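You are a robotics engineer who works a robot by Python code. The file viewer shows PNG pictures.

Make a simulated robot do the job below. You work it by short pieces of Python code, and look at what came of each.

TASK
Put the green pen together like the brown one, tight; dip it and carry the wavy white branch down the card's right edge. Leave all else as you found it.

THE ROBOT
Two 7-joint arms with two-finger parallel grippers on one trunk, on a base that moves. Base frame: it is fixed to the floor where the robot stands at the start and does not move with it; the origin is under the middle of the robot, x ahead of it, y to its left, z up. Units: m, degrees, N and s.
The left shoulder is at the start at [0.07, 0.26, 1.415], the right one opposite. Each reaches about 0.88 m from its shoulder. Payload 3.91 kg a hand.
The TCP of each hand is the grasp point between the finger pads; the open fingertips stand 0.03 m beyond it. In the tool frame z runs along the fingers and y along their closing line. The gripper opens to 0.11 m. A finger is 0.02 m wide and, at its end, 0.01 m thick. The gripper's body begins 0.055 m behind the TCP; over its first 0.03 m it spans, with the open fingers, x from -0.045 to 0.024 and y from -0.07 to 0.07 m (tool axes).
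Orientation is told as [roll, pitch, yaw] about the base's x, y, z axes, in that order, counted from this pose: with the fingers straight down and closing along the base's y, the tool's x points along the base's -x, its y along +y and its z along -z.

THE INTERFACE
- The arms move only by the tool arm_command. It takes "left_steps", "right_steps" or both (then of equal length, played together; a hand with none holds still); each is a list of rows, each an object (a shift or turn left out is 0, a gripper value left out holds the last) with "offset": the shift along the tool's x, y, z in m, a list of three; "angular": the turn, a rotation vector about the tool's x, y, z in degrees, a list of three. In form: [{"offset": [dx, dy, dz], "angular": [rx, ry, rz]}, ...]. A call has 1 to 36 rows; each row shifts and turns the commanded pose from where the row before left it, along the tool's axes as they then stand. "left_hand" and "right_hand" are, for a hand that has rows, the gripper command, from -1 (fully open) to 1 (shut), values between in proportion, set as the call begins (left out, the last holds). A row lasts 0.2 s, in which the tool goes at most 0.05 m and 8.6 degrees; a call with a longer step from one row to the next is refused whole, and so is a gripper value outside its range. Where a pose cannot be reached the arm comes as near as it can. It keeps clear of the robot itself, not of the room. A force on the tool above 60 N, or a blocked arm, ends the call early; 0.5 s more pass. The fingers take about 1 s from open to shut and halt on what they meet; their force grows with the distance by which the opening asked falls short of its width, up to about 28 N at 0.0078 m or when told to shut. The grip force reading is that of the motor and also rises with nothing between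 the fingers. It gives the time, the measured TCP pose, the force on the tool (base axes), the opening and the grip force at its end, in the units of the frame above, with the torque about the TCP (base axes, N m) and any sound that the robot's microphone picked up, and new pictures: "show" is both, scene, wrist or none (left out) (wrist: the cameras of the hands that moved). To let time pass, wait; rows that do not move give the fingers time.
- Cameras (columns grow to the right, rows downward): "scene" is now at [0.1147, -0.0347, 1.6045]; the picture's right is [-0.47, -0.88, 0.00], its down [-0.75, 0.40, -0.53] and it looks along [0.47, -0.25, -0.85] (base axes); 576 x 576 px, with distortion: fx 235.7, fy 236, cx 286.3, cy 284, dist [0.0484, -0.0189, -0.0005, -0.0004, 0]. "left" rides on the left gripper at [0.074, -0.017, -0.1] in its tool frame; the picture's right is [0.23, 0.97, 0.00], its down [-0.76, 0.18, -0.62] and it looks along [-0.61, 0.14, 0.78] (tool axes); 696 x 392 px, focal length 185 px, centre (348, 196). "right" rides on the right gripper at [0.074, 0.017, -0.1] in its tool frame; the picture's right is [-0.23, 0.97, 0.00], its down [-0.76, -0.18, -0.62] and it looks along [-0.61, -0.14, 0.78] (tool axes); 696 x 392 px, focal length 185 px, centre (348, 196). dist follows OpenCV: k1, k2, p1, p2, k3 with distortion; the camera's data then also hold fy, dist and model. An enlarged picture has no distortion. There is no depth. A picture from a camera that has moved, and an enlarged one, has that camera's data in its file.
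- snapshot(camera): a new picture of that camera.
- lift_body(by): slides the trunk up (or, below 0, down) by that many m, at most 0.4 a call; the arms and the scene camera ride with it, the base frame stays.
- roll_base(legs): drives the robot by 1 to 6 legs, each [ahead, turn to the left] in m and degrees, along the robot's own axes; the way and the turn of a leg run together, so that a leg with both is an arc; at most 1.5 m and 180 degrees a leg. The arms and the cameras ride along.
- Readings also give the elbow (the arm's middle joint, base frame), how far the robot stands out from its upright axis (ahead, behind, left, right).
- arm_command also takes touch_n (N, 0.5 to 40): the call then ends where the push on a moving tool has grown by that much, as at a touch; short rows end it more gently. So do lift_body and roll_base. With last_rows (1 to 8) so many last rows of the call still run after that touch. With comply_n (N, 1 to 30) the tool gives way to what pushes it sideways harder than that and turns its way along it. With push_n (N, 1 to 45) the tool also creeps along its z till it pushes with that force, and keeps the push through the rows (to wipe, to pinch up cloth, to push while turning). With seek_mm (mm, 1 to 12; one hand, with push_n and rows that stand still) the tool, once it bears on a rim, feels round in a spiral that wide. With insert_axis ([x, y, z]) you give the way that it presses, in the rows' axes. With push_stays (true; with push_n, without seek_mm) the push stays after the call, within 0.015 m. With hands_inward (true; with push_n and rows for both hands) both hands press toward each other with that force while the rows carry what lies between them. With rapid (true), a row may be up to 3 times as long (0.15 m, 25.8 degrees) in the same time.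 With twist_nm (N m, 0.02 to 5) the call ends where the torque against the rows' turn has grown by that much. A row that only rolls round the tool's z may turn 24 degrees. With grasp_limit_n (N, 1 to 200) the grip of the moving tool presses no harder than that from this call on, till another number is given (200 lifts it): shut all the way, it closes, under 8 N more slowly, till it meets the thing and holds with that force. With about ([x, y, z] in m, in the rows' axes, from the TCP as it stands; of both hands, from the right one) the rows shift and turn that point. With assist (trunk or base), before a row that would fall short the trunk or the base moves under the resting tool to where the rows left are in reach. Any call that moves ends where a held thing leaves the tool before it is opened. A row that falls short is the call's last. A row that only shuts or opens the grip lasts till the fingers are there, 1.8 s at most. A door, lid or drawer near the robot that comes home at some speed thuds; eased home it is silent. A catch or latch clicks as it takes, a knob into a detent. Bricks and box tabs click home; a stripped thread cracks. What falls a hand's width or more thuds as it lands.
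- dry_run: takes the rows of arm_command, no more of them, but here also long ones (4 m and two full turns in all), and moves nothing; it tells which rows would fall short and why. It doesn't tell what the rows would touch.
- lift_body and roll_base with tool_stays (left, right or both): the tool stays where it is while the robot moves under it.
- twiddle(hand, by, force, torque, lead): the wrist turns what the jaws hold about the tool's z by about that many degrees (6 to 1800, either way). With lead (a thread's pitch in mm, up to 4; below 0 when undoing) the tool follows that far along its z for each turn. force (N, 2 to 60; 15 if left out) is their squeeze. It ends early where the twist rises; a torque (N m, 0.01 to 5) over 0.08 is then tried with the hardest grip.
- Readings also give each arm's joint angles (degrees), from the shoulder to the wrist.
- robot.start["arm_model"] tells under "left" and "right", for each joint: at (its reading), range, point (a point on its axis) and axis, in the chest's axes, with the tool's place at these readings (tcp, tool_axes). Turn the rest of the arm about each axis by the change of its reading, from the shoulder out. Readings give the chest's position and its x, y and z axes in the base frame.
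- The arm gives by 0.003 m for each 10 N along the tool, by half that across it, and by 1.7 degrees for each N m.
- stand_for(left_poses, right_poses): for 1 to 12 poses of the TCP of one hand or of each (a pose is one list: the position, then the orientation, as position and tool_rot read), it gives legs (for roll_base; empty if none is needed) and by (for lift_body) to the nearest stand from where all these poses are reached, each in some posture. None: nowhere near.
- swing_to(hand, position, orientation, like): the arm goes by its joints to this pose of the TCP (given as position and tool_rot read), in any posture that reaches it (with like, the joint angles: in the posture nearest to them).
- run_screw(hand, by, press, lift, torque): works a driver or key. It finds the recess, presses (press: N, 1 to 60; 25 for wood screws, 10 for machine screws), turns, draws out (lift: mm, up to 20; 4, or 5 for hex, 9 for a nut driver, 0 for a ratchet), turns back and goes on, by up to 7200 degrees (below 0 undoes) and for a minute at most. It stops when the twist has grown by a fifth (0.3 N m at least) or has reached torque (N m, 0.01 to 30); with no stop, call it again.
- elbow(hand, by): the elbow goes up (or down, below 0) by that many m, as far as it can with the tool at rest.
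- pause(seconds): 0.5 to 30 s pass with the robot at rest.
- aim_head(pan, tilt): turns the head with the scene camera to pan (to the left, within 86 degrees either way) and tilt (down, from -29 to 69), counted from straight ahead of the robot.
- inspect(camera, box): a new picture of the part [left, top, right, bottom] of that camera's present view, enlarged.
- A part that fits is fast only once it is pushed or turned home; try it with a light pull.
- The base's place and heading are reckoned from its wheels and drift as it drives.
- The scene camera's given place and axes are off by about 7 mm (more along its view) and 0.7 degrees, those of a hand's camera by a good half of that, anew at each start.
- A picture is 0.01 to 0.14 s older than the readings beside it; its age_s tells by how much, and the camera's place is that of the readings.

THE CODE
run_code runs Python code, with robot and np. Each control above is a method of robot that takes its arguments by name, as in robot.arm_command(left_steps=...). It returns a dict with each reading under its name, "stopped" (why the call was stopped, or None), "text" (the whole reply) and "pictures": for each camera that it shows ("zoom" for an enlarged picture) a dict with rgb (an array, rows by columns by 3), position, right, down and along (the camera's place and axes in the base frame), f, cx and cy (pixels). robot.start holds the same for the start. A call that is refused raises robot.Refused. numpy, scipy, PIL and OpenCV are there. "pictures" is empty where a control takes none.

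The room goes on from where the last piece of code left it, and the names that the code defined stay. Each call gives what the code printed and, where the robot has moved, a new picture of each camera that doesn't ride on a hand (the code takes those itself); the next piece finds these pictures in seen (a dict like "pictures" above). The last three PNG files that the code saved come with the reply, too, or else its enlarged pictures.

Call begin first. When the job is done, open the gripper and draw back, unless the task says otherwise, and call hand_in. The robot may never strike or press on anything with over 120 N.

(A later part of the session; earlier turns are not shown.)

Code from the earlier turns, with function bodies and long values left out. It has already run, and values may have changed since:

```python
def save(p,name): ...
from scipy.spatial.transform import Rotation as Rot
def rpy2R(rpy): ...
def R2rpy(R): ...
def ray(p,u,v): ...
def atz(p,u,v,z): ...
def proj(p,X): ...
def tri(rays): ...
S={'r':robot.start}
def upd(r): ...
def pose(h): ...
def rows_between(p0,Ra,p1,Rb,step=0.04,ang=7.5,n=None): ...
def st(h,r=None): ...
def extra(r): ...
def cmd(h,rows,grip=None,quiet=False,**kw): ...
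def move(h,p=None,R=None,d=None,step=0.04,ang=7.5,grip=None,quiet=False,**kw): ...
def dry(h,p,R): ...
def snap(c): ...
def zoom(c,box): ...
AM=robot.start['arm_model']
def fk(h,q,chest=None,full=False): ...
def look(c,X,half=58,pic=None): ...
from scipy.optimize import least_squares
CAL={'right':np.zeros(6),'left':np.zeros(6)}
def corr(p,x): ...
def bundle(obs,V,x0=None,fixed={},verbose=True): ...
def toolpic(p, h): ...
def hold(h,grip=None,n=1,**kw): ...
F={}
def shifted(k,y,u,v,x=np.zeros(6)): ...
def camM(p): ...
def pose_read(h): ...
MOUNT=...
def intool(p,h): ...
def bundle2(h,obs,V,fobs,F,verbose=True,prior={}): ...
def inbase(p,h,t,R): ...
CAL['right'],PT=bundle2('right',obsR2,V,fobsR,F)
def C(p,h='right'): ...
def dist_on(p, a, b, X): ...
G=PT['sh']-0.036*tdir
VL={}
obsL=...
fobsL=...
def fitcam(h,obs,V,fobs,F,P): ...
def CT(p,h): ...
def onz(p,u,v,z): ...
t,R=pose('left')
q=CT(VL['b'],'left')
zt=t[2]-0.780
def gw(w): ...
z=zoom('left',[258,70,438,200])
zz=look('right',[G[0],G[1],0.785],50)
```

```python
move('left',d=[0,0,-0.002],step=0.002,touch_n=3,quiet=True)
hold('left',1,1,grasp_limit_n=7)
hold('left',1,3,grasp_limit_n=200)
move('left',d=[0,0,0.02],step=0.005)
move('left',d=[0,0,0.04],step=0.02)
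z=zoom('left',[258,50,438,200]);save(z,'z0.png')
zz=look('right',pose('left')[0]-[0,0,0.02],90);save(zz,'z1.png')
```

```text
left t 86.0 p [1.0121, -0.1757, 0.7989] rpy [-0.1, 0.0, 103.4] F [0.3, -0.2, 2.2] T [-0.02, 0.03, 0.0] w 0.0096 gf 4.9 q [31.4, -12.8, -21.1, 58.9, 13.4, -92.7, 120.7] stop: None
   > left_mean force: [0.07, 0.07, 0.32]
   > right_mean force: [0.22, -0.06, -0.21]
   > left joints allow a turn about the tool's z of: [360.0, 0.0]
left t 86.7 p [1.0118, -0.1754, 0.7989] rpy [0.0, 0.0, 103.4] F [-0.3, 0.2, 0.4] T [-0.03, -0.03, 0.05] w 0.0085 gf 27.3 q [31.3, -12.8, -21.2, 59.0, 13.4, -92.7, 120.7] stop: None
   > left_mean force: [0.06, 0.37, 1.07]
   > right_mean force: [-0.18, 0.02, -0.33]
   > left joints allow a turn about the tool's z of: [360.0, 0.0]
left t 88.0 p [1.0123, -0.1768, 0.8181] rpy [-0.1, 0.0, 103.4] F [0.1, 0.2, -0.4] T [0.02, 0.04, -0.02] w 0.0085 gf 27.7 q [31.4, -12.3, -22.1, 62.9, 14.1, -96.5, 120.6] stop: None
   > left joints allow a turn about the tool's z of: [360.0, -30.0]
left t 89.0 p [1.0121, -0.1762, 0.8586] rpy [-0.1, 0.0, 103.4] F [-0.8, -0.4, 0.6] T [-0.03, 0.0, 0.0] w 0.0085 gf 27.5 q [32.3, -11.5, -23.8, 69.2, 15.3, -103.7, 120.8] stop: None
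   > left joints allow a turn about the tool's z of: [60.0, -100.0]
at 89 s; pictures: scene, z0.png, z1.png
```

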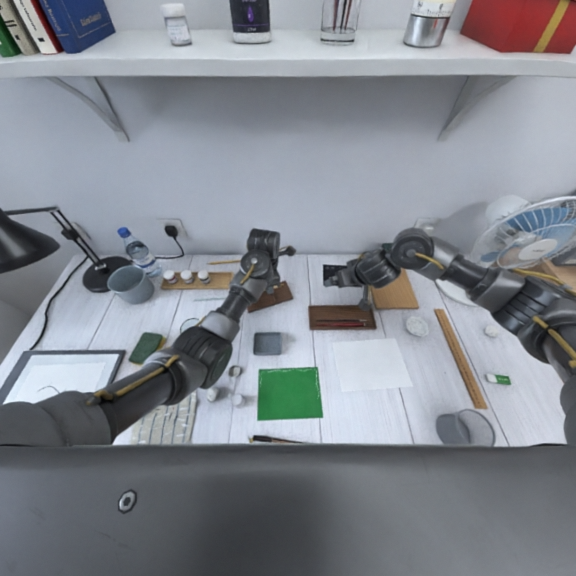

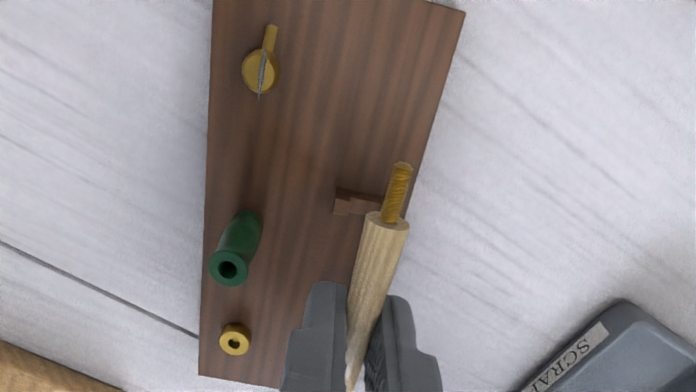

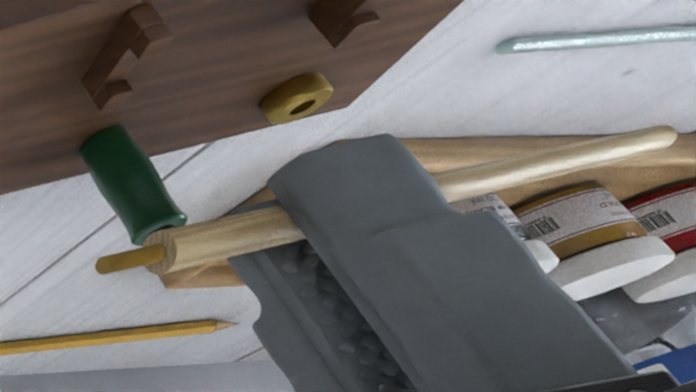

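```python
def chest_of(x,y,hd,z):
    return np.array([x,y,z]),Rot.from_euler('z',hd,degrees=True).as_matrix()
def ik(h,p,R,chest=None,seeds=None,w=0.0005,pref=None):
    rng=np.array(AM[h]['range']);best=None
    pref=np.array(pref if pref is not None else [30,10,0,70,0,-70,0.])
    wt=np.array([.2,1,.5,.3,.7,.5,.2])
    for s in (seeds or [[30,5,-10,70,0,-80,0],[30,5,-10,70,0,-80,100],[30,5,-10,70,0,-80,-100]]):
        def res(q):
            a,B=fk(h,q,chest)
            return np.r_[(a-p)*10,Rot.from_matrix(B.T@R).as_rotvec(),w*wt*(q-pref)/10]
        o=least_squares(res,np.clip(s,rng[:,0]+1,rng[:,1]-1).astype(float),bounds=(rng[:,0],rng[:,1]),max_nfev=60)
        if best is None or o.cost<best.cost: best=o
    return np.round(best.x),round(float(np.linalg.norm(best.fun[:6])),3)
def Rside(phi):
    f=np.radians(phi);z=np.array([np.cos(f),np.sin(f),0]);x=np.array([0,0,1.]);return np.array([x,np.cross(z,x),z]).T
for ch in [(0.52,-0.177,-6,1.36),(0.55,-0.12,-6,1.40),(0.54,-0.10,0,1.40)]:
    c=chest_of(*ch);print(ch)
    for nm,p,yaw in [('ring',[1.042,-0.11,0.797],14),('grip',[1.055,-0.1625,0.81],14),('head',[1.068,-0.215,0.797],100),('head',[1.068,-0.215,0.797],-80),('asm',[0.98,-0.12,0.93],0),('asm2',[0.92,-0.10,0.93],0),('asm3',[1.03,-0.33,0.93],0)]:
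        print('  ',nm,ik('right',np.array(p),rpy2R([0,0,yaw]),c))
    for p in ([0.98,-0.12,0.86],[0.92,-0.10,0.86],[1.03,-0.33,0.86]):
      for phi in (-30,-60): print('   L',p,phi,ik('left',np.array(p),Rside(phi),c,pref=[30,10,0,70,0,0,0]))
```

```text
(0.52, -0.177, -6, 1.36)
   ring (array([ 40., -23., -40.,  28., -26., -65.,  48.]), 0.092)
   grip (array([ 36., -21., -30.,  37., -12., -78.,  27.]), 0.0)
   head (array([ 37., -16., -27.,  38., -18., -76., -58.]), 0.0)
   head (array([ 35., -17., -25.,  40.,  -6., -78., 110.]), 0.0)
   asm (array([  24.,  -21.,  -39.,   77.,    0., -108.,   38.]), 0.0)
   asm2 (array([  18.,  -20.,  -47.,   85.,   -0., -112.,   44.]), 0.0)
   asm3 (array([  23.,   -7.,  -19.,   89.,    3., -113.,   12.]), 0.0)
   L [0.98, -0.12, 0.86] -30 (array([-15.,  -1.,  -9.,  86., -16.,  17., 172.]), 0.0)
   L [0.98, -0.12, 0.86] -60 (array([   3.,   25.,  -39.,   80.,  -14.,   29., -165.]), 0.0)
   L [0.92, -0.1, 0.86] -30 (array([-23.,   1.,  -9.,  92., -16.,  20., 172.]), 0.0)
   L [0.92, -0.1, 0.86] -60 (array([  -7.,   28.,  -35.,   87.,  -15.,   28., -169.]), 0.0)
   L [1.03, -0.33, 0.86] -30 (array([  3., -20., -19.,  55.,  -3.,  24., 162.]), 0.0)
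   L [1.03, -0.33, 0.86] -60 (array([  19.,    1.,  -51.,   55.,   -5.,   24., -167.]), 0.0)
(0.55, -0.12, -6, 1.4)
   ring (array([ 30., -19., -35.,  38., -12., -72.,  30.]), 0.0)
   grip (array([ 27., -14., -29.,  49.,  -6., -79.,  17.]), 0.0)
   head (array([ 29.,  -9., -25.,  47., -19., -76., -61.]), 0.0)
   head (array([ 26., -12., -23.,  49.,   2., -78.,  98.]), 0.0)
   asm (array([  16.,  -14.,  -38.,   86.,   -0., -107.,   35.]), 0.0)
   asm2 (array([  11.,  -12.,  -45.,   94.,   -1., -110.,   42.]), 0.0)
   asm3 (array([  16.,   -3.,  -14.,   93.,    2., -109.,    6.]), 0.0)
   L [0.98, -0.12, 0.86] -30 (array([-13.,  -3., -18.,  74.,  -7.,  26., 170.]), 0.0)
   L [0.98, -0.12, 0.86] -60 (array([   3.,   17.,  -42.,   71.,  -13.,   31., -172.]), 0.0)
   L [0.92, -0.1, 0.86] -30 (array([-21.,  -1., -19.,  80.,  -8.,  29., 169.]), 0.0)
   L [0.92, -0.1, 0.86] -60 (array([  -5.,   22.,  -45.,   79.,   -8.,   31., -172.]), 0.0)
   L [1.03, -0.33, 0.86] -30 (array([  13.,  -23.,  -43.,   29.,   25.,   33., -172.]), 0.077)
   L [1.03, -0.33, 0.86] -60 (array([ 22., -15., -36.,  26., -20.,  37., 169.]), 0.0)
(0.54, -0.1, 0, 1.4)
   ring (array([ 25., -13., -27.,  51.,  -4., -79.,  20.]), 0.0)
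   grip (array([ 23.,  -9., -22.,  59.,  -4., -83.,  14.]), 0.0)
   head (array([ 23.,  -6., -17.,  57., -10., -81., -73.]), 0.0)
   head (array([ 22.,  -7., -16.,  58.,   2., -81.,  95.]), 0.0)
   asm (array([  14.,   -9.,  -32.,   93.,    1., -109.,   32.]), 0.0)
   asm2 (array([   9.,   -7.,  -39.,  100.,   -0., -112.,   40.]), 0.0)
   asm3 (array([  14.,   -0.,   -6.,   97.,    4., -111.,    2.]), 0.0)
   L [0.98, -0.12, 0.86] -30 (array([ -8.,  -6., -22.,  68.,  -9.,  26., 167.]), 0.0)
   L [0.98, -0.12, 0.86] -60 (array([  10.,   12.,  -50.,   64.,  -12.,   31., -170.]), 0.0)
   L [0.92, -0.1, 0.86] -30 (array([-16.,  -3., -23.,  75.,  -9.,  27., 167.]), 0.0)
   L [0.92, -0.1, 0.86] -60 (array([   2.,   17.,  -50.,   73.,  -10.,   30., -172.]), 0.0)
   L [1.03, -0.33, 0.86] -30 (array([  17.,  -23.,  -57.,   30.,   22.,   20., -165.]), 0.254)
   L [1.03, -0.33, 0.86] -60 (array([  28.,  -23.,  -58.,   13.,   -0.,   38., -168.]), 0.109)
at 89 s; pictures: none, as the robot has not moved
```

```python
def Rleft(al,psi):
    a,f=np.radians([al,psi]);s=np.array([np.sin(a)*np.cos(f),np.sin(a)*np.sin(f),np.cos(a)]);z=np.array([np.cos(a)*np.cos(f),np.cos(a)*np.sin(f),-np.sin(a)])
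    return np.array([s,np.cross(z,s),z]).T
def Rz_x(z,xhint):
    z=np.array(z,float);z/=np.linalg.norm(z);x=np.array(xhint,float);x=x-z*(x@z);x/=np.linalg.norm(x);return np.array([x,np.cross(z,x),z]).T
qL=S['r']['left_joint angles']
for ch in [(0.53,-0.14,-2,1.36),(0.53,-0.14,-2,1.30)]:
    c=chest_of(*ch);print(ch)
    for nm,p,yaw in [('ring',[1.042,-0.11,0.797],14),('head',[1.068,-0.215,0.797],100)]:
        print('  ',nm,ik('right',np.array(p),rpy2R([0,0,yaw]),c))
    for p in ([0.93,-0.13,0.87],[1.0,-0.14,0.89]):
      for al,psi in ((30,-90),(40,-90),(40,-110),(50,-100)):
        Rl=Rleft(al,psi);s=Rl[:,0]
        print('   ',p,al,psi,'L',ik('left',np.array(p),Rl,c,seeds=[qL],pref=[30,10,0,70,0,-50,100]),'R',ik('right',np.array(p)+0.07*s+0.018*Rl[:,2],Rz_x(-s,[-1,0,0]),c,seeds=[[30,5,-10,70,0,-80,0]]))
```

```text
(0.53, -0.14, -2, 1.36)
   ring (array([ 31., -17., -31.,  47., -16., -81.,  35.]), 0.0)
   head (array([ 27., -10., -20.,  57., -13., -85., -67.]), 0.0)
    [0.93, -0.13, 0.87] 30 -90 L (array([   7.,  -23.,   -2.,   91.,   84., -115.,   14.]), 0.213) R (array([   2.,  -20.,  -12.,  108.,   29., -111.,  -17.]), 0.0)
    [0.93, -0.13, 0.87] 40 -90 L (array([   7.,  -23.,   -2.,   91.,   83., -115.,   15.]), 0.04) R (array([   3.,  -23.,   -5.,  105.,   46., -114.,  -40.]), 0.0)
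    [0.93, -0.13, 0.87] 40 -110 L (array([   8.,  -23.,   -2.,   89.,   56., -115.,   25.]), 0.133) R (array([  -4.,  -23.,  -13.,  113.,   68., -103.,  -55.]), 0.0)
    [0.93, -0.13, 0.87] 50 -100 L (array([   6.,  -23.,   -4.,   94.,   56., -111.,   35.]), 0.0) R (array([ 11.,  17., -24., 103., -74., -29., 111.]), 0.0)
    [1.0, -0.14, 0.89] 30 -90 L (array([  20.,  -23.,    2.,   78.,   84., -115.,   14.]), 0.222) R (array([  13.,  -22.,   -4.,   99.,   25., -112.,  -16.]), 0.0)
    [1.0, -0.14, 0.89] 40 -90 L (array([  20.,  -23.,    2.,   77.,   84., -115.,   15.]), 0.054) R (array([  15.,  -23.,    1.,   95.,   45., -115.,  -39.]), 0.004)
    [1.0, -0.14, 0.89] 40 -110 L (array([  22.,  -23.,    2.,   74.,   61., -115.,   21.]), 0.114) R (array([   8.,  -23.,   -7.,  105.,   63., -106.,  -50.]), 0.0)
    [1.0, -0.14, 0.89] 50 -100 L (array([  19.,  -23.,   -2.,   80.,   63., -111.,   30.]), 0.0) R (array([  13.,  -23.,    2.,   95.,   72., -115.,  -65.]), 0.048)
(0.53, -0.14, -2, 1.3)
   ring (array([ 27., -18., -30.,  62.,  -3., -94.,  22.]), 0.0)
   head (array([ 25., -11., -19.,  70.,  -7., -97., -73.]), 0.0)
    [0.93, -0.13, 0.87] 30 -90 L (array([   3.,  -23.,   -8.,  107.,   76., -115.,   31.]), 0.225) R (array([   1.,  -23.,  -11.,  118.,   15., -115.,   -3.]), 0.087)
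    [0.93, -0.13, 0.87] 40 -90 L (array([   3.,  -23.,   -8.,  107.,   65., -115.,   40.]), 0.085) R (array([   1.,  -23.,   -9.,  117.,   35., -115.,  -22.]), 0.114)
    [0.93, -0.13, 0.87] 40 -110 L (array([   3.,  -23.,   -8.,  106.,   46., -115.,   43.]), 0.26) R (array([  -5.,  -22.,  -14.,  124.,   41., -108.,  -26.]), 0.0)
    [0.93, -0.13, 0.87] 50 -100 L (array([   3.,  -23.,   -8.,  107.,   40., -115.,   55.]), 0.06) R (array([  -1.,  -23.,   -8.,  118.,   59., -115.,  -45.]), 0.087)
    [1.0, -0.14, 0.89] 30 -90 L (array([  15.,  -23.,   -6.,   96.,   79., -115.,   31.]), 0.238) R (array([  13.,  -23.,   -7.,  109.,   17., -115.,   -5.]), 0.118)
    [1.0, -0.14, 0.89] 40 -90 L (array([  15.,  -23.,   -6.,   96.,   68., -115.,   39.]), 0.095) R (array([  13.,  -23.,   -5.,  108.,   35., -115.,  -23.]), 0.147)
    [1.0, -0.14, 0.89] 40 -110 L (array([  16.,  -23.,   -5.,   94.,   50., -115.,   41.]), 0.266) R (array([   8.,  -21.,  -10.,  115.,   45., -112.,  -27.]), 0.0)
    [1.0, -0.14, 0.89] 50 -100 L (array([  15.,  -23.,   -6.,   96.,   44., -115.,   54.]), 0.065) R (array([  11.,  -23.,   -4.,  109.,   58., -115.,  -43.]), 0.12)
at 89 s; pictures: none, as the robot has not moved
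```

```python
c=chest_of(0.50,-0.16,-4,1.33)
P=np.array([0.95,-0.15,0.88])
for al,psi in ((35,-135),(45,-120),(45,-150),(40,180),(55,-110)):
    a,f=np.radians([al,psi]);s=np.array([np.sin(a)*np.cos(f),np.sin(a)*np.sin(f),np.cos(a)])
    print(al,psi,s,'R',ik('right',P+0.07*s,Rz_x(-s,[0,0,-1]),c,seeds=[[20,15,-20,80,-30,-50,0],[20,15,-20,80,30,-50,0]],pref=[20,15,-20,80,0,-50,0]))
    for hd in (-30,-55,-80):
        z=np.array([np.cos(np.radians(hd)),np.sin(np.radians(hd)),0]);z[2]=-(z[:2]@s[:2])/s[2];z/=np.linalg.norm(z)
        Rl=np.array([s,np.cross(z,s),z]).T
        print('     hd',hd,z,ik('left',P-0.018*z,Rl,c,seeds=[[10,15,-30,70,-20,0,140]],pref=[10,15,-20,70,0,0,140]),ik('left',P-0.018*z,Rl,c,seeds=[[10,15,-30,70,-20,0,-140]],pref=[10,15,-20,70,0,0,-140]))
```

```text
35 -135 [-0.4056 -0.4056  0.8192] R (array([ -3., -16., -26., 118.,  13., -90., -40.]), 0.0)
     hd -30 [ 0.8521 -0.492   0.1783] (array([-13.,   5., -30.,  88.,   4.,  26., 145.]), 0.0) (array([  25.,   15., -114.,   74.,   84.,   -3., -172.]), 0.023)
     hd -55 [ 0.5694 -0.8132 -0.1207] (array([ -3.,  21., -33.,  99., -17.,   3., 159.]), 0.0) (array([  36.,   34., -109.,   97.,   45.,   -3., -172.]), 0.0)
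     hd -80 [ 0.1611 -0.9139 -0.3727] (array([ 12.,  23., -27.,  95., -55.,  -4., 172.]), 0.0) (array([  30.,   38.,  -69.,   98.,  -21.,    5., -172.]), 0.0)
45 -120 [-0.3536 -0.6124  0.7071] R (array([ 25.,  20., -45., 114., -61., -45.,  60.]), 0.0)
     hd -30 [ 0.866 -0.5   -0.   ] (array([-14.,   6., -31.,  97.,   5.,   9., 134.]), 0.0) (array([  38.,   18., -131.,   83.,   84.,  -16., -172.]), 0.222)
     hd -55 [ 0.5283 -0.7545 -0.3893] (array([ -0.,  22., -33., 108., -23., -22., 161.]), 0.0) (array([  48.,   35., -117.,  108.,   35.,  -24., -172.]), 0.0)
     hd -80 [ 0.1378 -0.7818 -0.6081] (array([ 10.,   5.,  -3.,  97., -84., -34., 172.]), 0.059) (array([  31.,   34.,  -59.,  103.,  -41.,  -15., -165.]), 0.0)
45 -150 [-0.6124 -0.3536  0.7071] R (array([ 16.,  15., -69., 120.,  27., -74.,  13.]), 0.0)
     hd -30 [ 0.7746 -0.4472  0.4472] (array([ -7.,   1., -29.,  71.,   3.,  53., 141.]), 0.0) (array([   9.,    6.,  -76.,   55.,   72.,   38., -172.]), 0.0)
     hd -55 [ 0.5714 -0.8161  0.0868] (array([ -2.,  20., -35.,  90., -13.,  22., 146.]), 0.0) (array([  39.,   25., -125.,   82.,   68.,    5., -172.]), 0.0)
     hd -80 [ 0.1643 -0.9318 -0.3236] (array([ 17.,  30., -43.,  95., -39.,   4., 163.]), 0.0) (array([  52.,   38., -109.,   96.,   12.,    9., -172.]), 0.0)
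40 180 [-0.6428  0.      0.766 ] R (array([  36.,    7.,  -83.,  112.,  -13., -103.,   92.]), 0.0)
     hd -30 [ 0.7006 -0.4045  0.5879] (array([ -2.,  -2., -27.,  58.,  -1.,  69., 158.]), 0.0) (array([   2.,   -2.,  -43.,   52.,   39.,   68., -172.]), 0.0)
     hd -55 [ 0.5168 -0.7381  0.4337] (array([  3.,  14., -39.,  69.,  -8.,  55., 158.]), 0.0) (array([  11.,   17.,  -67.,   65.,   37.,   53., -172.]), 0.0)
     hd -80 [ 0.1718 -0.9745  0.1442] (array([ 17.,  26., -49.,  74., -29.,  43., 156.]), 0.0) (array([  32.,   31.,  -91.,   75.,   24.,   44., -172.]), 0.0)
55 -110 [-0.2802 -0.7698  0.5736] R (array([ 22.,  25., -43., 108., -52., -25.,  42.]), 0.0)
     hd -30 [ 0.8406 -0.4853 -0.2407] (array([-15.,   7., -31., 106.,   7., -14., 124.]), 0.0) (array([  57.,   17., -147.,  102.,   76.,  -42., -172.]), 0.281)
     hd -55 [ 0.4437 -0.6337 -0.6337] (array([  5.,  18., -29., 112., -43., -45., 172.]), 0.0) (array([  27.,   35.,  -68.,  113.,  -17.,  -41., -172.]), 0.0)
     hd -80 [ 0.1092 -0.6192 -0.7776] (array([  8.,  -0.,  -2., 103., -84., -50., 172.]), 0.224) (array([  42.,   31.,  -67.,  105.,  -52.,  -25., -147.]), 0.0)
at 89 s; pictures: none, as the robot has not moved
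```

```python
def asm(al,psi,hd):
    a,f=np.radians([al,psi]);s=np.array([np.sin(a)*np.cos(f),np.sin(a)*np.sin(f),np.cos(a)])
    z=np.array([np.cos(np.radians(hd)),np.sin(np.radians(hd)),0]);z[2]=-(z[:2]@s[:2])/s[2];z/=np.linalg.norm(z)
    return s,np.array([s,np.cross(z,s),z]).T
for ch in [(0.49,-0.17,4,1.33),(0.49,-0.17,4,1.30)]:
    c=chest_of(*ch);print(ch)
    for nm,p,yaw in [('ring',[1.042,-0.11,0.797],14),('grip',[1.055,-0.1625,0.82],14),('head',[1.068,-0.215,0.797],100),('head',[1.068,-0.215,0.797],-80)]:
        print('  ',nm,ik('right',np.array(p),rpy2R([0,0,yaw]),c))
    for P in (np.array([0.98,-0.13,0.89]),):
      for al,psi,hd in ((50,-115,-35),(55,-115,-35),(55,-125,-40)):
        s,Rl=asm(al,psi,hd)
        print('  ',al,psi,hd,'L',ik('left',P-0.018*Rl[:,2],Rl,c,seeds=[[10,15,-30,70,-20,0,140]],pref=[10,15,-20,70,0,0,140]),'R',ik('right',P+0.07*s,Rz_x(-s,[0,0,-1]),c,seeds=[[20,15,-20,80,-30,-50,0]],pref=[20,15,-20,80,0,-50,0]))
```

```text
(0.49, -0.17, 4, 1.33)
   ring (array([ 34., -17., -25.,  46.,  -4., -84.,  24.]), 0.0)
   grip (array([ 31., -13., -21.,  58.,  -3., -92.,  17.]), 0.0)
   head (array([ 30.,  -9., -16.,  57.,  -9., -89., -69.]), 0.0)
   head (array([ 30., -10., -17.,  57.,   3., -89., 101.]), 0.0)
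   50 -115 -35 L (array([ -1.,  12., -36., 100.,  -4., -13., 140.]), 0.0) R (array([ 22.,  23., -37., 111., -56., -38.,  52.]), 0.0)
   55 -115 -35 L (array([ -1.,  12., -36., 101.,  -5., -16., 136.]), 0.0) R (array([ 17.,  23., -34., 110., -50., -33.,  43.]), 0.0)
   55 -125 -40 L (array([  1.,  14., -37.,  96.,  -8.,  -3., 137.]), 0.0) R (array([ 10.,  20., -33., 115., -41., -44.,  40.]), 0.0)
(0.49, -0.17, 4, 1.3)
   ring (array([ 33., -17., -24.,  54.,  -4., -91.,  23.]), 0.0)
   grip (array([ 31., -13., -21.,  64.,  -2., -97.,  16.]), 0.0)
   head (array([ 30., -10., -15.,  64.,  -7., -95., -71.]), 0.0)
   head (array([ 30., -10., -17.,  64.,   3., -95., 100.]), 0.0)
   50 -115 -35 L (array([ -1.,  12., -36., 105.,  -5., -18., 141.]), 0.0) R (array([ 26.,  24., -38., 115., -62., -38.,  61.]), 0.0)
   55 -115 -35 L (array([ -1.,  13., -36., 106.,  -5., -22., 137.]), 0.0) R (array([ 20.,  24., -34., 115., -55., -35.,  51.]), 0.0)
   55 -125 -40 L (array([  1.,  15., -36., 102.,  -9.,  -9., 139.]), 0.0) R (array([ 15.,  22., -34., 119., -47., -47.,  50.]), 0.0)
at 89 s; pictures: none, as the robot has not moved
```

```python
r=upd(robot.lift_body(by=0.04));st('left')
sA,RlA=asm(52,-118,-37)
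Rz10=Rot.from_euler('z',-10,degrees=True).as_matrix()
d=dry('left',[0.88,-0.06,0.95],Rz10@RlA)
```

```text
left t 90.2 p [1.0123, -0.176, 0.8974] rpy [0.0, 0.0, 103.4] F [0.3, 0.4, -0.1] T [0.04, -0.02, -0.02] w 0.0085 gf 27.3 q [31.8, -11.8, -20.5, 69.8, 5.2, -103.6, 128.0] stop: None
left hand would fall short: row 4, 5, 6, 7, 8, 9, 10 (row 4: the arm would meet the robot's body; short by 0.019 m and 8.0 degrees; another posture of the arm reaches the last pose; with assist the robot looks for a place from which the rows are in reach)
at 90 s; pictures: scene
```

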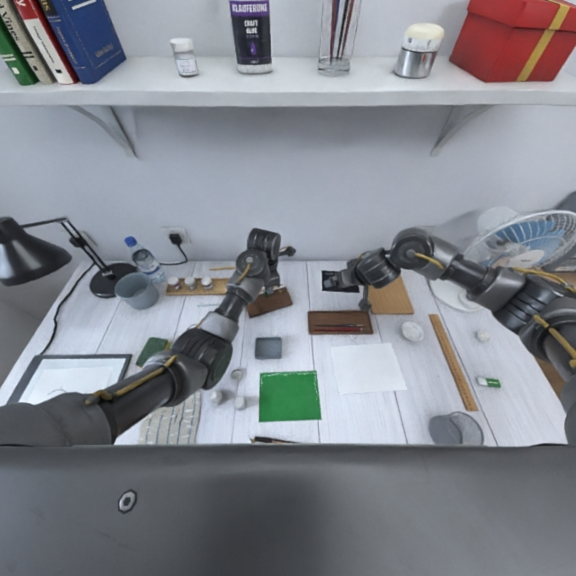

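```python
def toR(R): return rpy2R(R) if np.ndim(R)==1 else np.array(R)
def path_rows(h,wps,step=0.045,ang=8):
    p,R=pose(h);rows=[]
    for q,Q in wps:
        q=p if q is None else np.array(q,float);Q=R if Q is None else toR(Q)
        rows+=rows_between(p,R,q,Q,step,ang);p,R=q,Q
    return rows
def go(h,wps,step=0.045,ang=8,run=True,force=False,**kw):
    rows=path_rows(h,wps,step,ang)
    drows=rows if len(rows)<=36 else path_rows(h,wps,step*len(rows)/30,ang*len(rows)/30)
    t=robot.dry_run(**{h+'_steps':drows})['text']
    ok='every row is in reach' in t
    if not ok or not run: print('DRY:',t)
    if run and (ok or force):
        for i in range(0,len(rows),36):
            r=cmd(h,rows[i:i+36],quiet=i+36<len(rows),**kw)
            if r['stopped']: break
    return ok
t,R=pose('left')
R1=Rot.from_rotvec(np.radians(-50)*np.array([-0.23,0.973,0])).as_matrix()@R
print(R1[:,2])
go('left',[([1.02,-0.13,0.93],R1),([0.90,-0.06,0.95],Rz10@RlA)])
```

```text
[ 0.7454  0.1762 -0.6429]
left t 93.7 p [0.8999, -0.0587, 0.9512] rpy [-76.0, 38.1, 51.4] F [-0.4, -0.3, -0.4] T [-0.04, 0.04, 0.01] w 0.0085 gf 26.9 q [41.0, 48.7, -110.6, 112.7, 47.4, -11.5, 170.9] stop: None
   > left joints allow a turn about the tool's z of: [350.0, 0.0]
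at 94 s; pictures: scene
```

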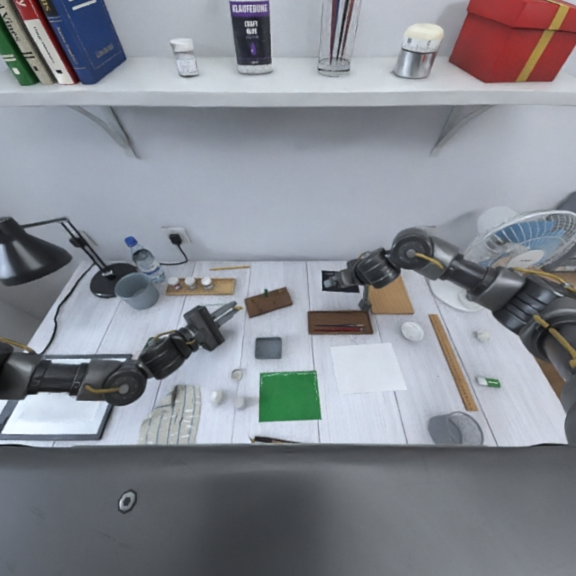

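```python
print(S['r']['left_elbow'],S['r']['right_elbow'])
r=upd(robot.elbow(hand='left',by=-0.15));st('left');print(r['left_elbow'])
move('right',d=[-0.06,-0.04,0.0],quiet=True)
r=upd(robot.roll_base(legs=[[0.05,0],[0,10]]));st('left');st('right');print(r['robot x, y, heading'],r['chest position'])
```

```text
[0.7307, 0.3272, 1.1304] [0.7259, -0.6551, 1.1586]
left t 96.3 p [0.8989, -0.0588, 0.9512] rpy [-76.0, 38.0, 51.6] F [-0.5, -0.7, -0.8] T [-0.03, -0.01, 0.02] w 0.0085 gf 27.4 q [-12.6, 17.6, -4.7, 113.4, -34.5, -9.5, 147.4] stop: None
[0.4958, 0.1971, 0.9848]
left t 100.1 p [0.9242, 0.0112, 0.9503] rpy [-76.0, 38.0, 61.2] F [0.9, -0.3, -0.5] T [0.04, 0.0, 0.0] w 0.0085 gf 27.5 q [-12.5, 17.7, -4.9, 113.4, -34.3, -9.5, 147.5] stop: None
right t 100.1 p [1.0119, -0.3802, 0.9411] rpy [0.1, -29.9, 19.5] F [0.3, -0.3, -0.9] T [0.02, 0.02, -0.04] w 0.1101 gf 0.1 q [48.3, 44.2, -65.7, 113.0, -65.2, -48.0, 118.7] stop: None
[0.4834, -0.178, 3.6] [0.4864, -0.1757, 1.3447]
at 100 s; pictures: scene
```

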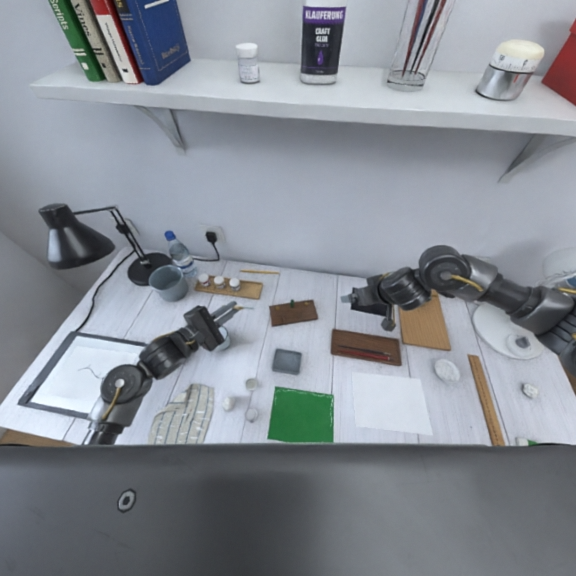

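```python
ok=go('right',[([1.06,-0.20,0.89],[0,-15,14]),([1.042,-0.11,0.85],[0,0,14])],**{'grip':gw(0.032)})
def tproj(h,X):
    p=CT(dict(f=185.2,cx=348,cy=196),h);return proj(p,X)
def tlook(h,X,half=58):
    uv=tproj(h,X);hw=half;hh=half*392/696
    u=min(max(uv[0],hw),696-hw);v=min(max(uv[1],hh),392-hh)
    p=zoom(h,[u-hw,v-hh,u+hw,v+hh]);p['T']=CT(p,h)
    return p
def fpose(h,p=None):
    # tool pose from reading and camera together
    t,R=pose(h);p=p or snap(h)
    Rc=camM(p)@MOUNT[h][1].T;tc=np.array(p['position'])-Rc@MOUNT[h][0]
    return (t+tc)/2,Rot.from_matrix([R,Rc]).mean().as_matrix()
def W(p,h):
    t,R=fpose(h,p);q=CT(p,h);q['position']=t+R@q['position']
    for k in('right','down','along'): q[k]=R@q[k]
    return q
if ok:
    p1=tlook('right',[0,-0.03,0.07],110);p1['W']=W(p1,'right');save(p1,'z0.png');print(fpose('right'))
```

```text
right t 103.0 p [1.0409, -0.1083, 0.8487] rpy [0.0, -0.1, 14.2] F [-0.3, 0.4, -0.2] T [0.0, -0.02, 0.0] w 0.0316 gf 0.1 q [62.8, -19.0, -73.9, 15.8, -69.0, -29.6, 105.1] stop: None
   > right joints allow a turn about the tool's z of: [110.0, -330.0]
(array([ 1.041 , -0.1077,  0.8492]), array([[-0.9698, -0.2439,  0.0022],
       [-0.2439,  0.9698, -0.001 ],
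       [-0.0019, -0.0015, -1.    ]]))
at 103 s; pictures: scene, z0.png
```

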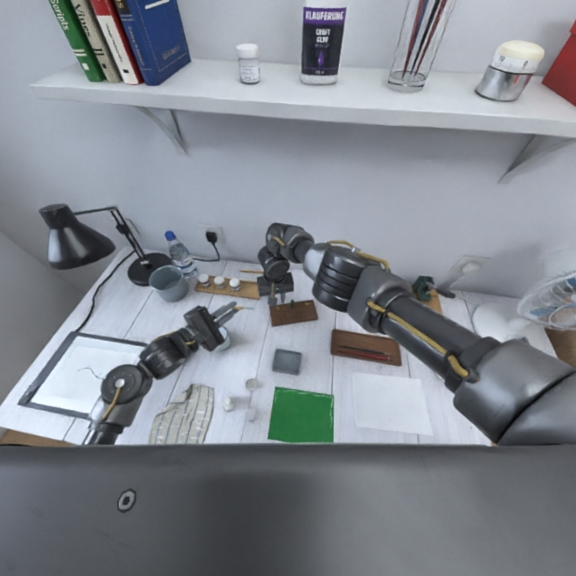

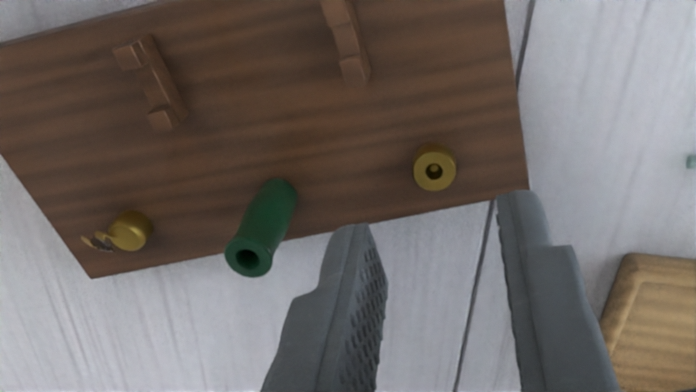

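```python
for n,(u,v) in dict(ring=(434,171),grip=(247,259),BR=(91,278),plug=(126,236)).items():
    X=atz(p1['W'],u,v,PT[n][2]);print(n,X,(X-PT[n])*1000)
r=upd(robot.lift_body(by=-0.04,tool_stays='both'));st('left');st('right');extra(r);print(r['chest position'])
```

```text
ring [ 1.042  -0.1097  0.7734] [-0.0446  0.0161  0.    ]
grip [ 1.0551 -0.163   0.8069] [ 0.281  -0.4876  0.    ]
BR [ 1.0913 -0.2398  0.7653] [-0.1142 -0.1718  0.    ]
plug [ 1.0674 -0.2151  0.7743] [-0.7621 -0.1878  0.    ]
left t 104.3 p [0.9242, 0.0131, 0.9516] rpy [-76.0, 38.0, 61.2] F [0.7, 0.0, -0.3] T [0.01, -0.03, -0.03] w 0.0085 gf 26.8 q [-11.5, 19.2, -4.1, 120.4, -35.9, -14.8, 153.8] stop: None
right t 104.3 p [1.0431, -0.108, 0.8491] rpy [0.0, -0.2, 14.1] F [-0.1, -0.2, 0.5] T [0.03, -0.02, 0.03] w 0.0316 gf 0.1 q [64.9, -14.5, -72.2, 29.5, -78.2, -32.2, 116.3] stop: None
[0.4868, -0.1753, 1.3052]
at 104 s; pictures: scene
```

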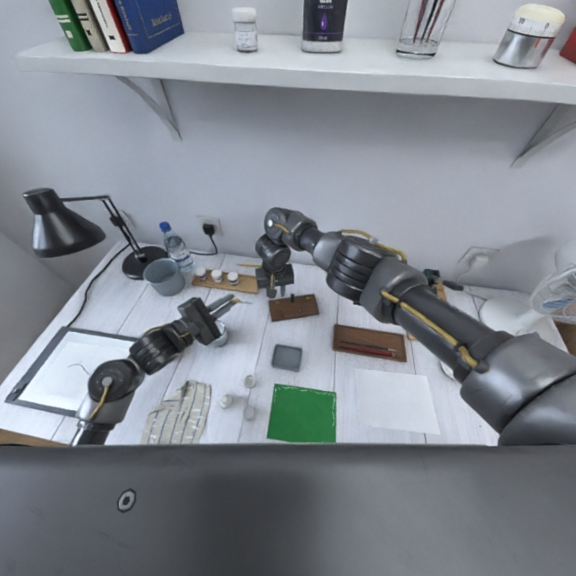

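```python
t,R=fpose('right')
go('right',[(pose('right')[0]+np.array([1.042,-0.1097,0.807])-t,[0,0,14])],step=0.015)
p1=tlook('right',[0,0,0.03],45);p1['W']=W(p1,'right');save(p1,'z0.png');print(fpose('right'))
```

```text
right t 105.3 p [1.0397, -0.1097, 0.8063] rpy [0.0, 0.1, 14.1] F [-0.3, -0.6, 0.9] T [-0.02, 0.01, -0.01] w 0.0316 gf 0.1 q [62.6, -18.8, -73.3, 15.7, -68.9, -30.0, 104.5] stop: None
   > right joints allow a turn about the tool's z of: [110.0, -330.0]
(array([ 1.0401, -0.1094,  0.8059]), array([[-0.9701, -0.2425, -0.0014],
       [-0.2425,  0.9701, -0.001 ],
       [ 0.0016, -0.0007, -1.    ]]))
at 105 s; pictures: scene, z0.png
```

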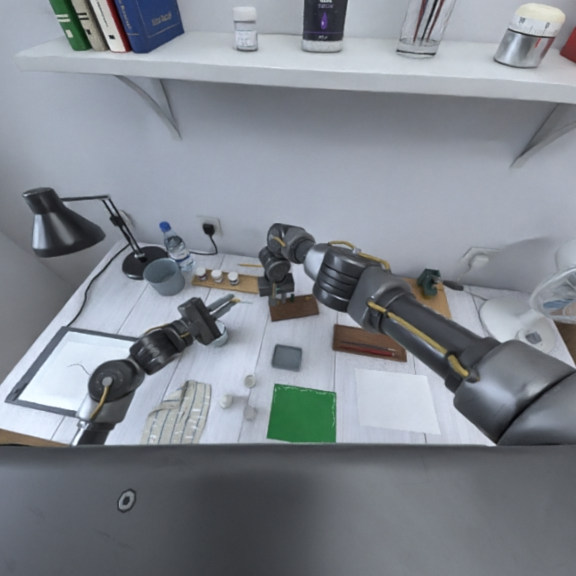

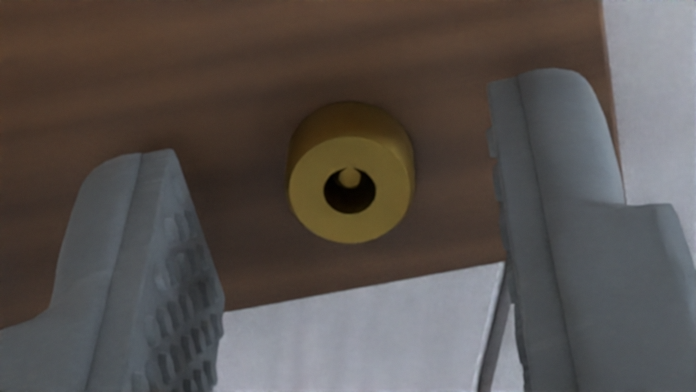

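```python
print(atz(p1['T'],349,190,0.8059-0.7734))
r=upd(robot.elbow(hand='right',by=-0.06));st('right')
t,R=fpose('right');print(t)
move('right',d=np.array([1.042,-0.1097,0.802])-t,step=0.004)
move('right',d=[0,0,-0.010],step=0.001,touch_n=2.5)
print(fpose('right')[0])
p1=tlook('right',[0,0,0.03],45);p1['W']=W(p1,'right');save(p1,'z0.png')
```

```text
[-0.0008 -0.0001  0.0325]
right t 106.7 p [1.0401, -0.1098, 0.8066] rpy [-0.1, 0.1, 14.0] F [-0.3, 0.2, -0.4] T [-0.01, 0.01, -0.04] w 0.0316 gf 0.1 q [50.5, -14.6, -35.4, 30.0, -61.8, -69.0, 83.6] stop: None
[ 1.0405 -0.1095  0.8062]
right t 107.4 p [1.0408, -0.1118, 0.8029] rpy [-0.1, 0.1, 14.0] F [0.0, -0.9, -0.3] T [-0.01, 0.0, -0.01] w 0.0316 gf 0.1 q [50.7, -14.7, -36.2, 28.8, -60.1, -67.9, 82.1] stop: None
   > right joints allow a turn about the tool's z of: [70.0, -270.0]
right t 109.8 p [1.0423, -0.1113, 0.7974] rpy [0.0, 0.0, 14.0] F [0.1, 0.4, 0.6] T [0.03, 0.04, 0.02] w 0.0316 gf 0.0 q [50.5, -14.8, -36.9, 27.9, -58.0, -66.8, 80.4] stop: stopped in row 10 (right hand): the force on the tool changed by as much as was asked; the commanded pose now lies on the row's line, as far along as the tool got
   > right joints allow a turn about the tool's z of: [70.0, -260.0]
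   > stopped in row 10 (right hand): the force on the tool changed by as much as was asked; the commanded pose now lies on the row's line, as far along as the tool got
[ 1.0424 -0.1108  0.7974]
at 110 s; pictures: scene, z0.png
```

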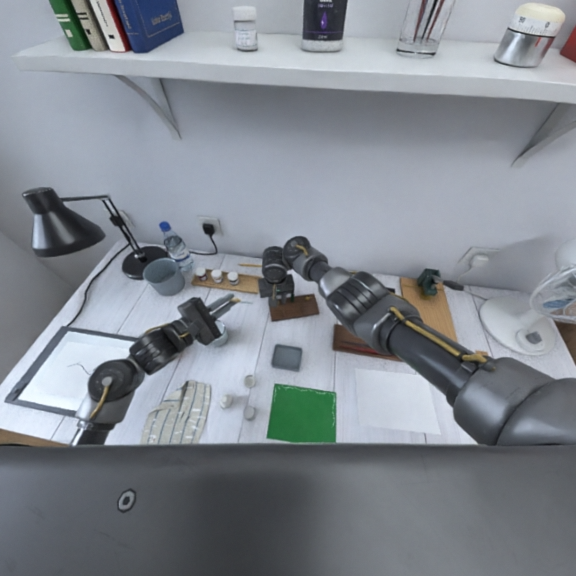

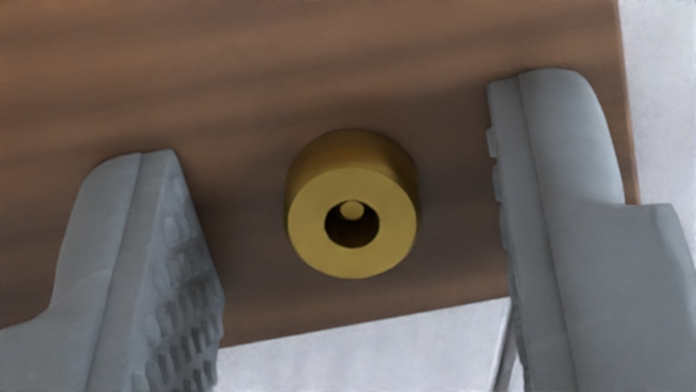

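```python
X=atz(p1['T'],352,222,0.0235);print(X)
cmd('right',[{'offset':[X[0],X[1],-0.0004]}],quiet=True)
hold('right',1,1,grasp_limit_n=6)
hold('right',1,2,grasp_limit_n=18)
move('right',d=[0,0,0.016],step=0.003)
move('right',d=[0,0,0.035],step=0.015)
p1=tlook('right',[0,0,0.03],45);save(p1,'z0.png')
```

```text
[0.0006 0.0006 0.0235]
right t 112.5 p [1.0426, -0.11, 0.7959] rpy [0.0, 0.1, 14.0] F [-0.6, -0.3, 0.5] T [0.0, 0.02, -0.03] w 0.0141 gf 7.5 q [50.4, -14.7, -36.9, 28.1, -58.3, -66.9, 80.6] stop: None
   > left_mean force: [0.04, 0.21, -0.03]
   > right_mean force: [-0.07, -0.14, 0.61]
   > right joints allow a turn about the tool's z of: [70.0, -270.0]
right t 113.0 p [1.0426, -0.1099, 0.7959] rpy [0.0, 0.1, 14.1] F [0.1, 0.0, 0.9] T [0.05, 0.02, 0.01] w 0.0137 gf 15.8 q [50.5, -14.8, -36.9, 28.0, -58.2, -66.9, 80.5] stop: None
   > left_mean force: [-0.37, -0.59, -0.11]
   > right_mean force: [-0.2, 0.34, 0.54]
   > right joints allow a turn about the tool's z of: [70.0, -270.0]
right t 114.6 p [1.0411, -0.1107, 0.8132] rpy [0.0, 0.1, 14.0] F [0.3, 0.4, -0.6] T [0.01, 0.0, -0.02] w 0.0136 gf 15.6 q [50.6, -14.4, -34.6, 31.0, -63.8, -69.9, 85.1] stop: None
   > right joints allow a turn about the tool's z of: [70.0, -330.0]
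right t 115.6 p [1.0412, -0.1115, 0.8485] rpy [0.0, 0.0, 14.0] F [-0.7, 0.6, 0.4] T [-0.05, 0.0, 0.02] w 0.0136 gf 16.2 q [51.9, -15.0, -28.9, 34.0, -75.1, -75.6, 93.7] stop: None
   > right joints allow a turn about the tool's z of: [60.0, -340.0]
at 116 s; pictures: scene, z0.png
```

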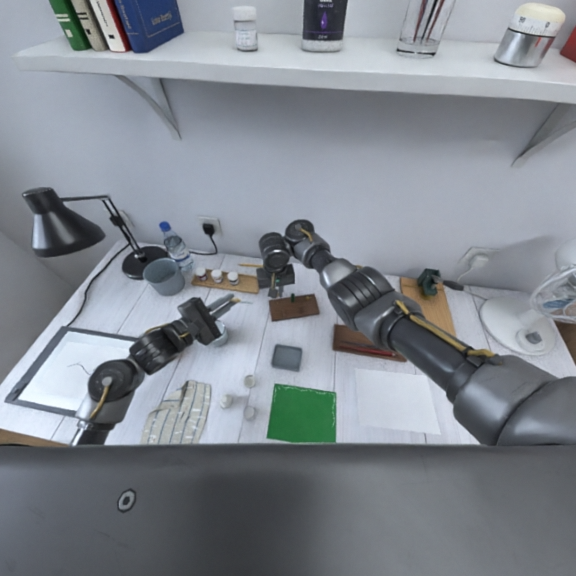

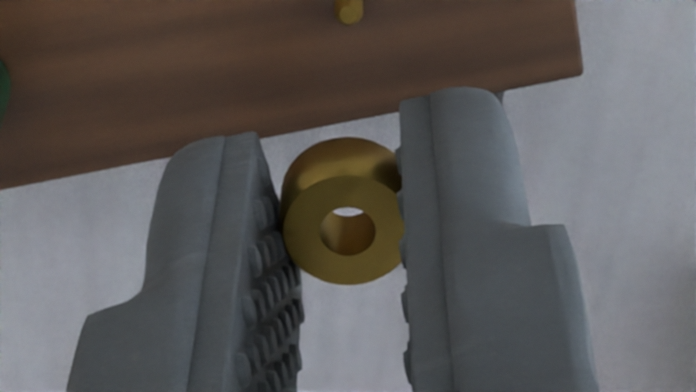

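```python
ringT=atz(p1['T'],347,231,0.0228);print(ringT)
PL=np.array([0.965,-0.115,0.895])
RrA=Rz_x(-sA,RlA[:,1])
tipW=PL+RlA@np.array([0.051,0,0.019])
preR=tipW+sA*(0.031+0.04);print(tipW,preR,R2rpy(RrA))
r=upd(robot.lift_body(by=0.04))
ok=go('right',[([1.03,-0.19,0.93],[0,-25,25]),(preR+0.02*sA,RrA)])
if ok: go('left',[(PL,RlA)],step=0.03)
```

```text
[ 0.0001 -0.      0.0228]
[ 0.961  -0.1617  0.9227] [ 0.9347 -0.2111  0.9664] [ 17.6871 -49.7437  39.322 ]
right t 120.6 p [0.9275, -0.2257, 0.9782] rpy [17.7, -49.7, 39.1] F [-0.6, 0.1, 0.3] T [0.03, 0.0, 0.02] w 0.0136 gf 16.1 q [48.3, 43.9, -83.5, 123.8, -21.0, -35.4, 81.5] stop: None
   > right joints allow a turn about the tool's z of: [90.0, -250.0]
left t 122.3 p [0.9642, -0.1159, 0.895] rpy [-75.5, 38.0, 62.0] F [-1.0, 0.0, -0.2] T [0.01, 0.03, 0.01] w 0.0085 gf 27.3 q [-6.6, 1.5, -15.2, 96.4, -25.3, -11.2, 128.5] stop: None
   > left joints allow a turn about the tool's z of: [340.0, -50.0]
at 122 s; pictures: scene
```

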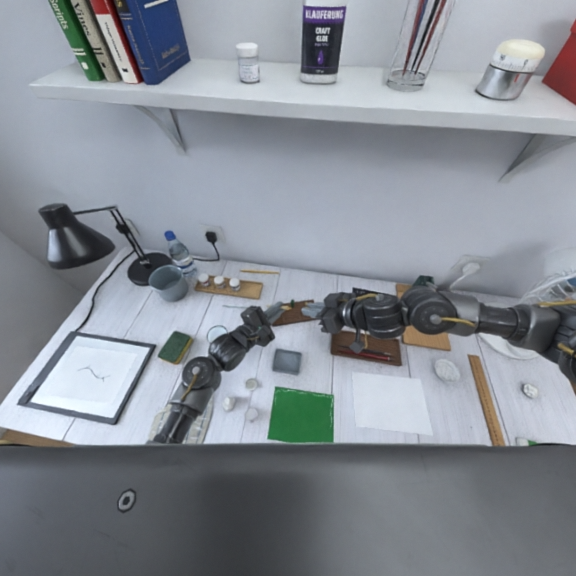

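```python
print(S['r']['right_elbow'])
r=upd(robot.elbow(hand='right',by=-0.08));st('right');print(r['right_elbow'])
go('right',[(tipW+sA*(0.031+0.02),RrA)],step=0.015)
def both(XL=(0.055,0,0.019),XR=(0,0,0.04),hl=58,hr=45,names=('z0.png','z1.png')):
    a=tlook('left',XL,hl);a['W']=W(a,'left');b=tlook('right',XR,hr);b['W']=W(b,'right')
    save(a,names[0]);save(b,names[1]);return a,b
a,b=both(hl=80,hr=58)
```

```text
[0.8086, -0.6525, 1.1515]
right t 123.5 p [0.9279, -0.2256, 0.9777] rpy [17.6, -49.7, 39.2] F [0.3, 0.0, 0.1] T [0.01, -0.02, -0.01] w 0.0136 gf 16.3 q [27.2, 37.3, -50.5, 123.1, -43.6, -36.7, 76.7] stop: None
[0.7472, -0.6335, 1.0729]
right t 124.5 p [0.9425, -0.1953, 0.9548] rpy [17.7, -49.7, 39.5] F [-0.8, -0.1, 0.2] T [-0.03, -0.02, 0.01] w 0.0136 gf 15.6 q [26.8, 32.1, -51.8, 116.0, -40.6, -36.4, 70.4] stop: None
   > right joints allow a turn about the tool's z of: [110.0, -250.0]
at 125 s; pictures: scene, z0.png, z1.png
```

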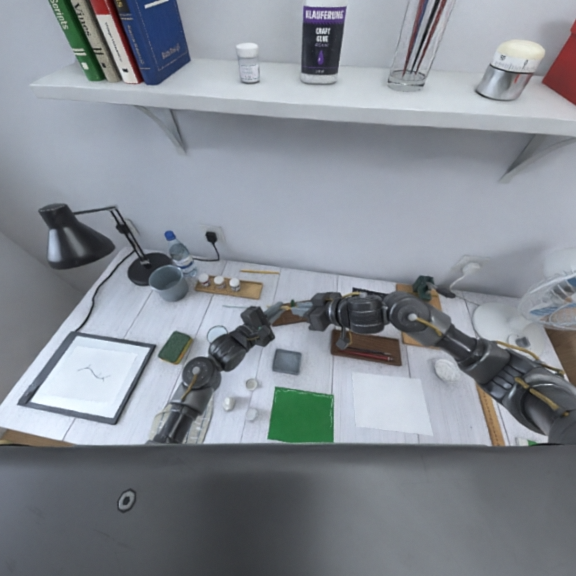

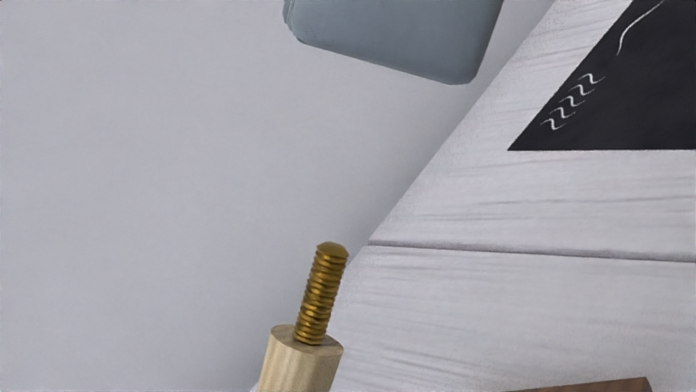

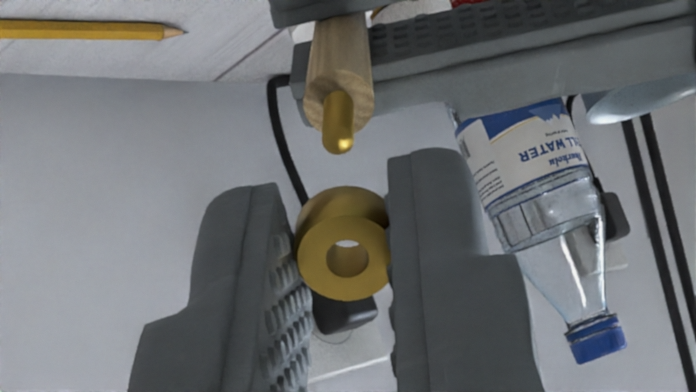

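```python
tr,Rr=fpose('right');tl,Rl=fpose('left')
for nm,ua,ub in [('tip',(332,245),(339,146)),('sh',(307,341),(338,101))]:
    X,e=tri([ray(a['W'],*ua),ray(b['W'],*ub)])
    print(nm,X,np.array(e)*1000,'R',Rr.T@(X-tr)*1000,'L',Rl.T@(X-tl)*1000)
    print('  L only',atz(a['T'],*ua,0.019)*1000)
for y in (-1,1):
  for x in (-.009,.009): print(x,y,proj(a['W'],tr+Rr@np.array([x,y*0.0158,0.03])))
print(Rr.T@Rl[:,0])
```

```text
tip [ 0.9611 -0.16    0.9203] [0.6444 0.6444] R [ 2.3556 -0.8802 53.0644] L [48.8974 -0.9103 18.9014]
  L only [48.5597 -0.3121 19.    ]
sh [ 0.9661 -0.1506  0.9111] [0.2779 0.2779] R [ 2.9784 -1.064  67.1022] L [34.8603 -0.2709 19.0749]
  L only [34.7478 -0.0281 19.    ]
-0.009 -1 [287.5086  13.6327]
0.009 -1 [414.3765  49.6041]
-0.009 1 [300.6567  26.5231]
0.009 1 [463.8106  72.5237]
[ 0.0012  0.0008 -1.    ]
at 125 s; pictures: none, as the robot has not moved
```

```python
def tmove(h,d,n=None,step=0.004,rot=None,**kw):
    d=np.array(d,float);n=n or max(1,int(np.ceil(np.linalg.norm(d)/step)))
    if rot is None: rows=[{'offset':(d/n).tolist()}]*n
    else:
        n=max(n,int(np.ceil(np.linalg.norm(rot)/7)));rows=rows_between(np.zeros(3),np.eye(3),d,Rot.from_rotvec(np.radians(rot)).as_matrix(),n=n)
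    return cmd(h,rows,**kw)
tmove('right',[0.0023,-0.0008,0.017],touch_n=3)
a,b=both(XL=(0.052,0,0.019),XR=(0,0,0.033),hl=50,hr=35)
```

```text
right t 125.9 p [0.948, -0.1852, 0.9427] rpy [17.8, -49.8, 39.5] F [-0.2, 0.7, -0.1] T [0.02, -0.02, 0.01] w 0.0136 gf 15.8 q [26.3, 30.0, -52.3, 112.7, -38.6, -36.0, 67.2] stop: None
   > right joints allow a turn about the tool's z of: [110.0, -250.0]
at 126 s; pictures: scene, z0.png, z1.png
```

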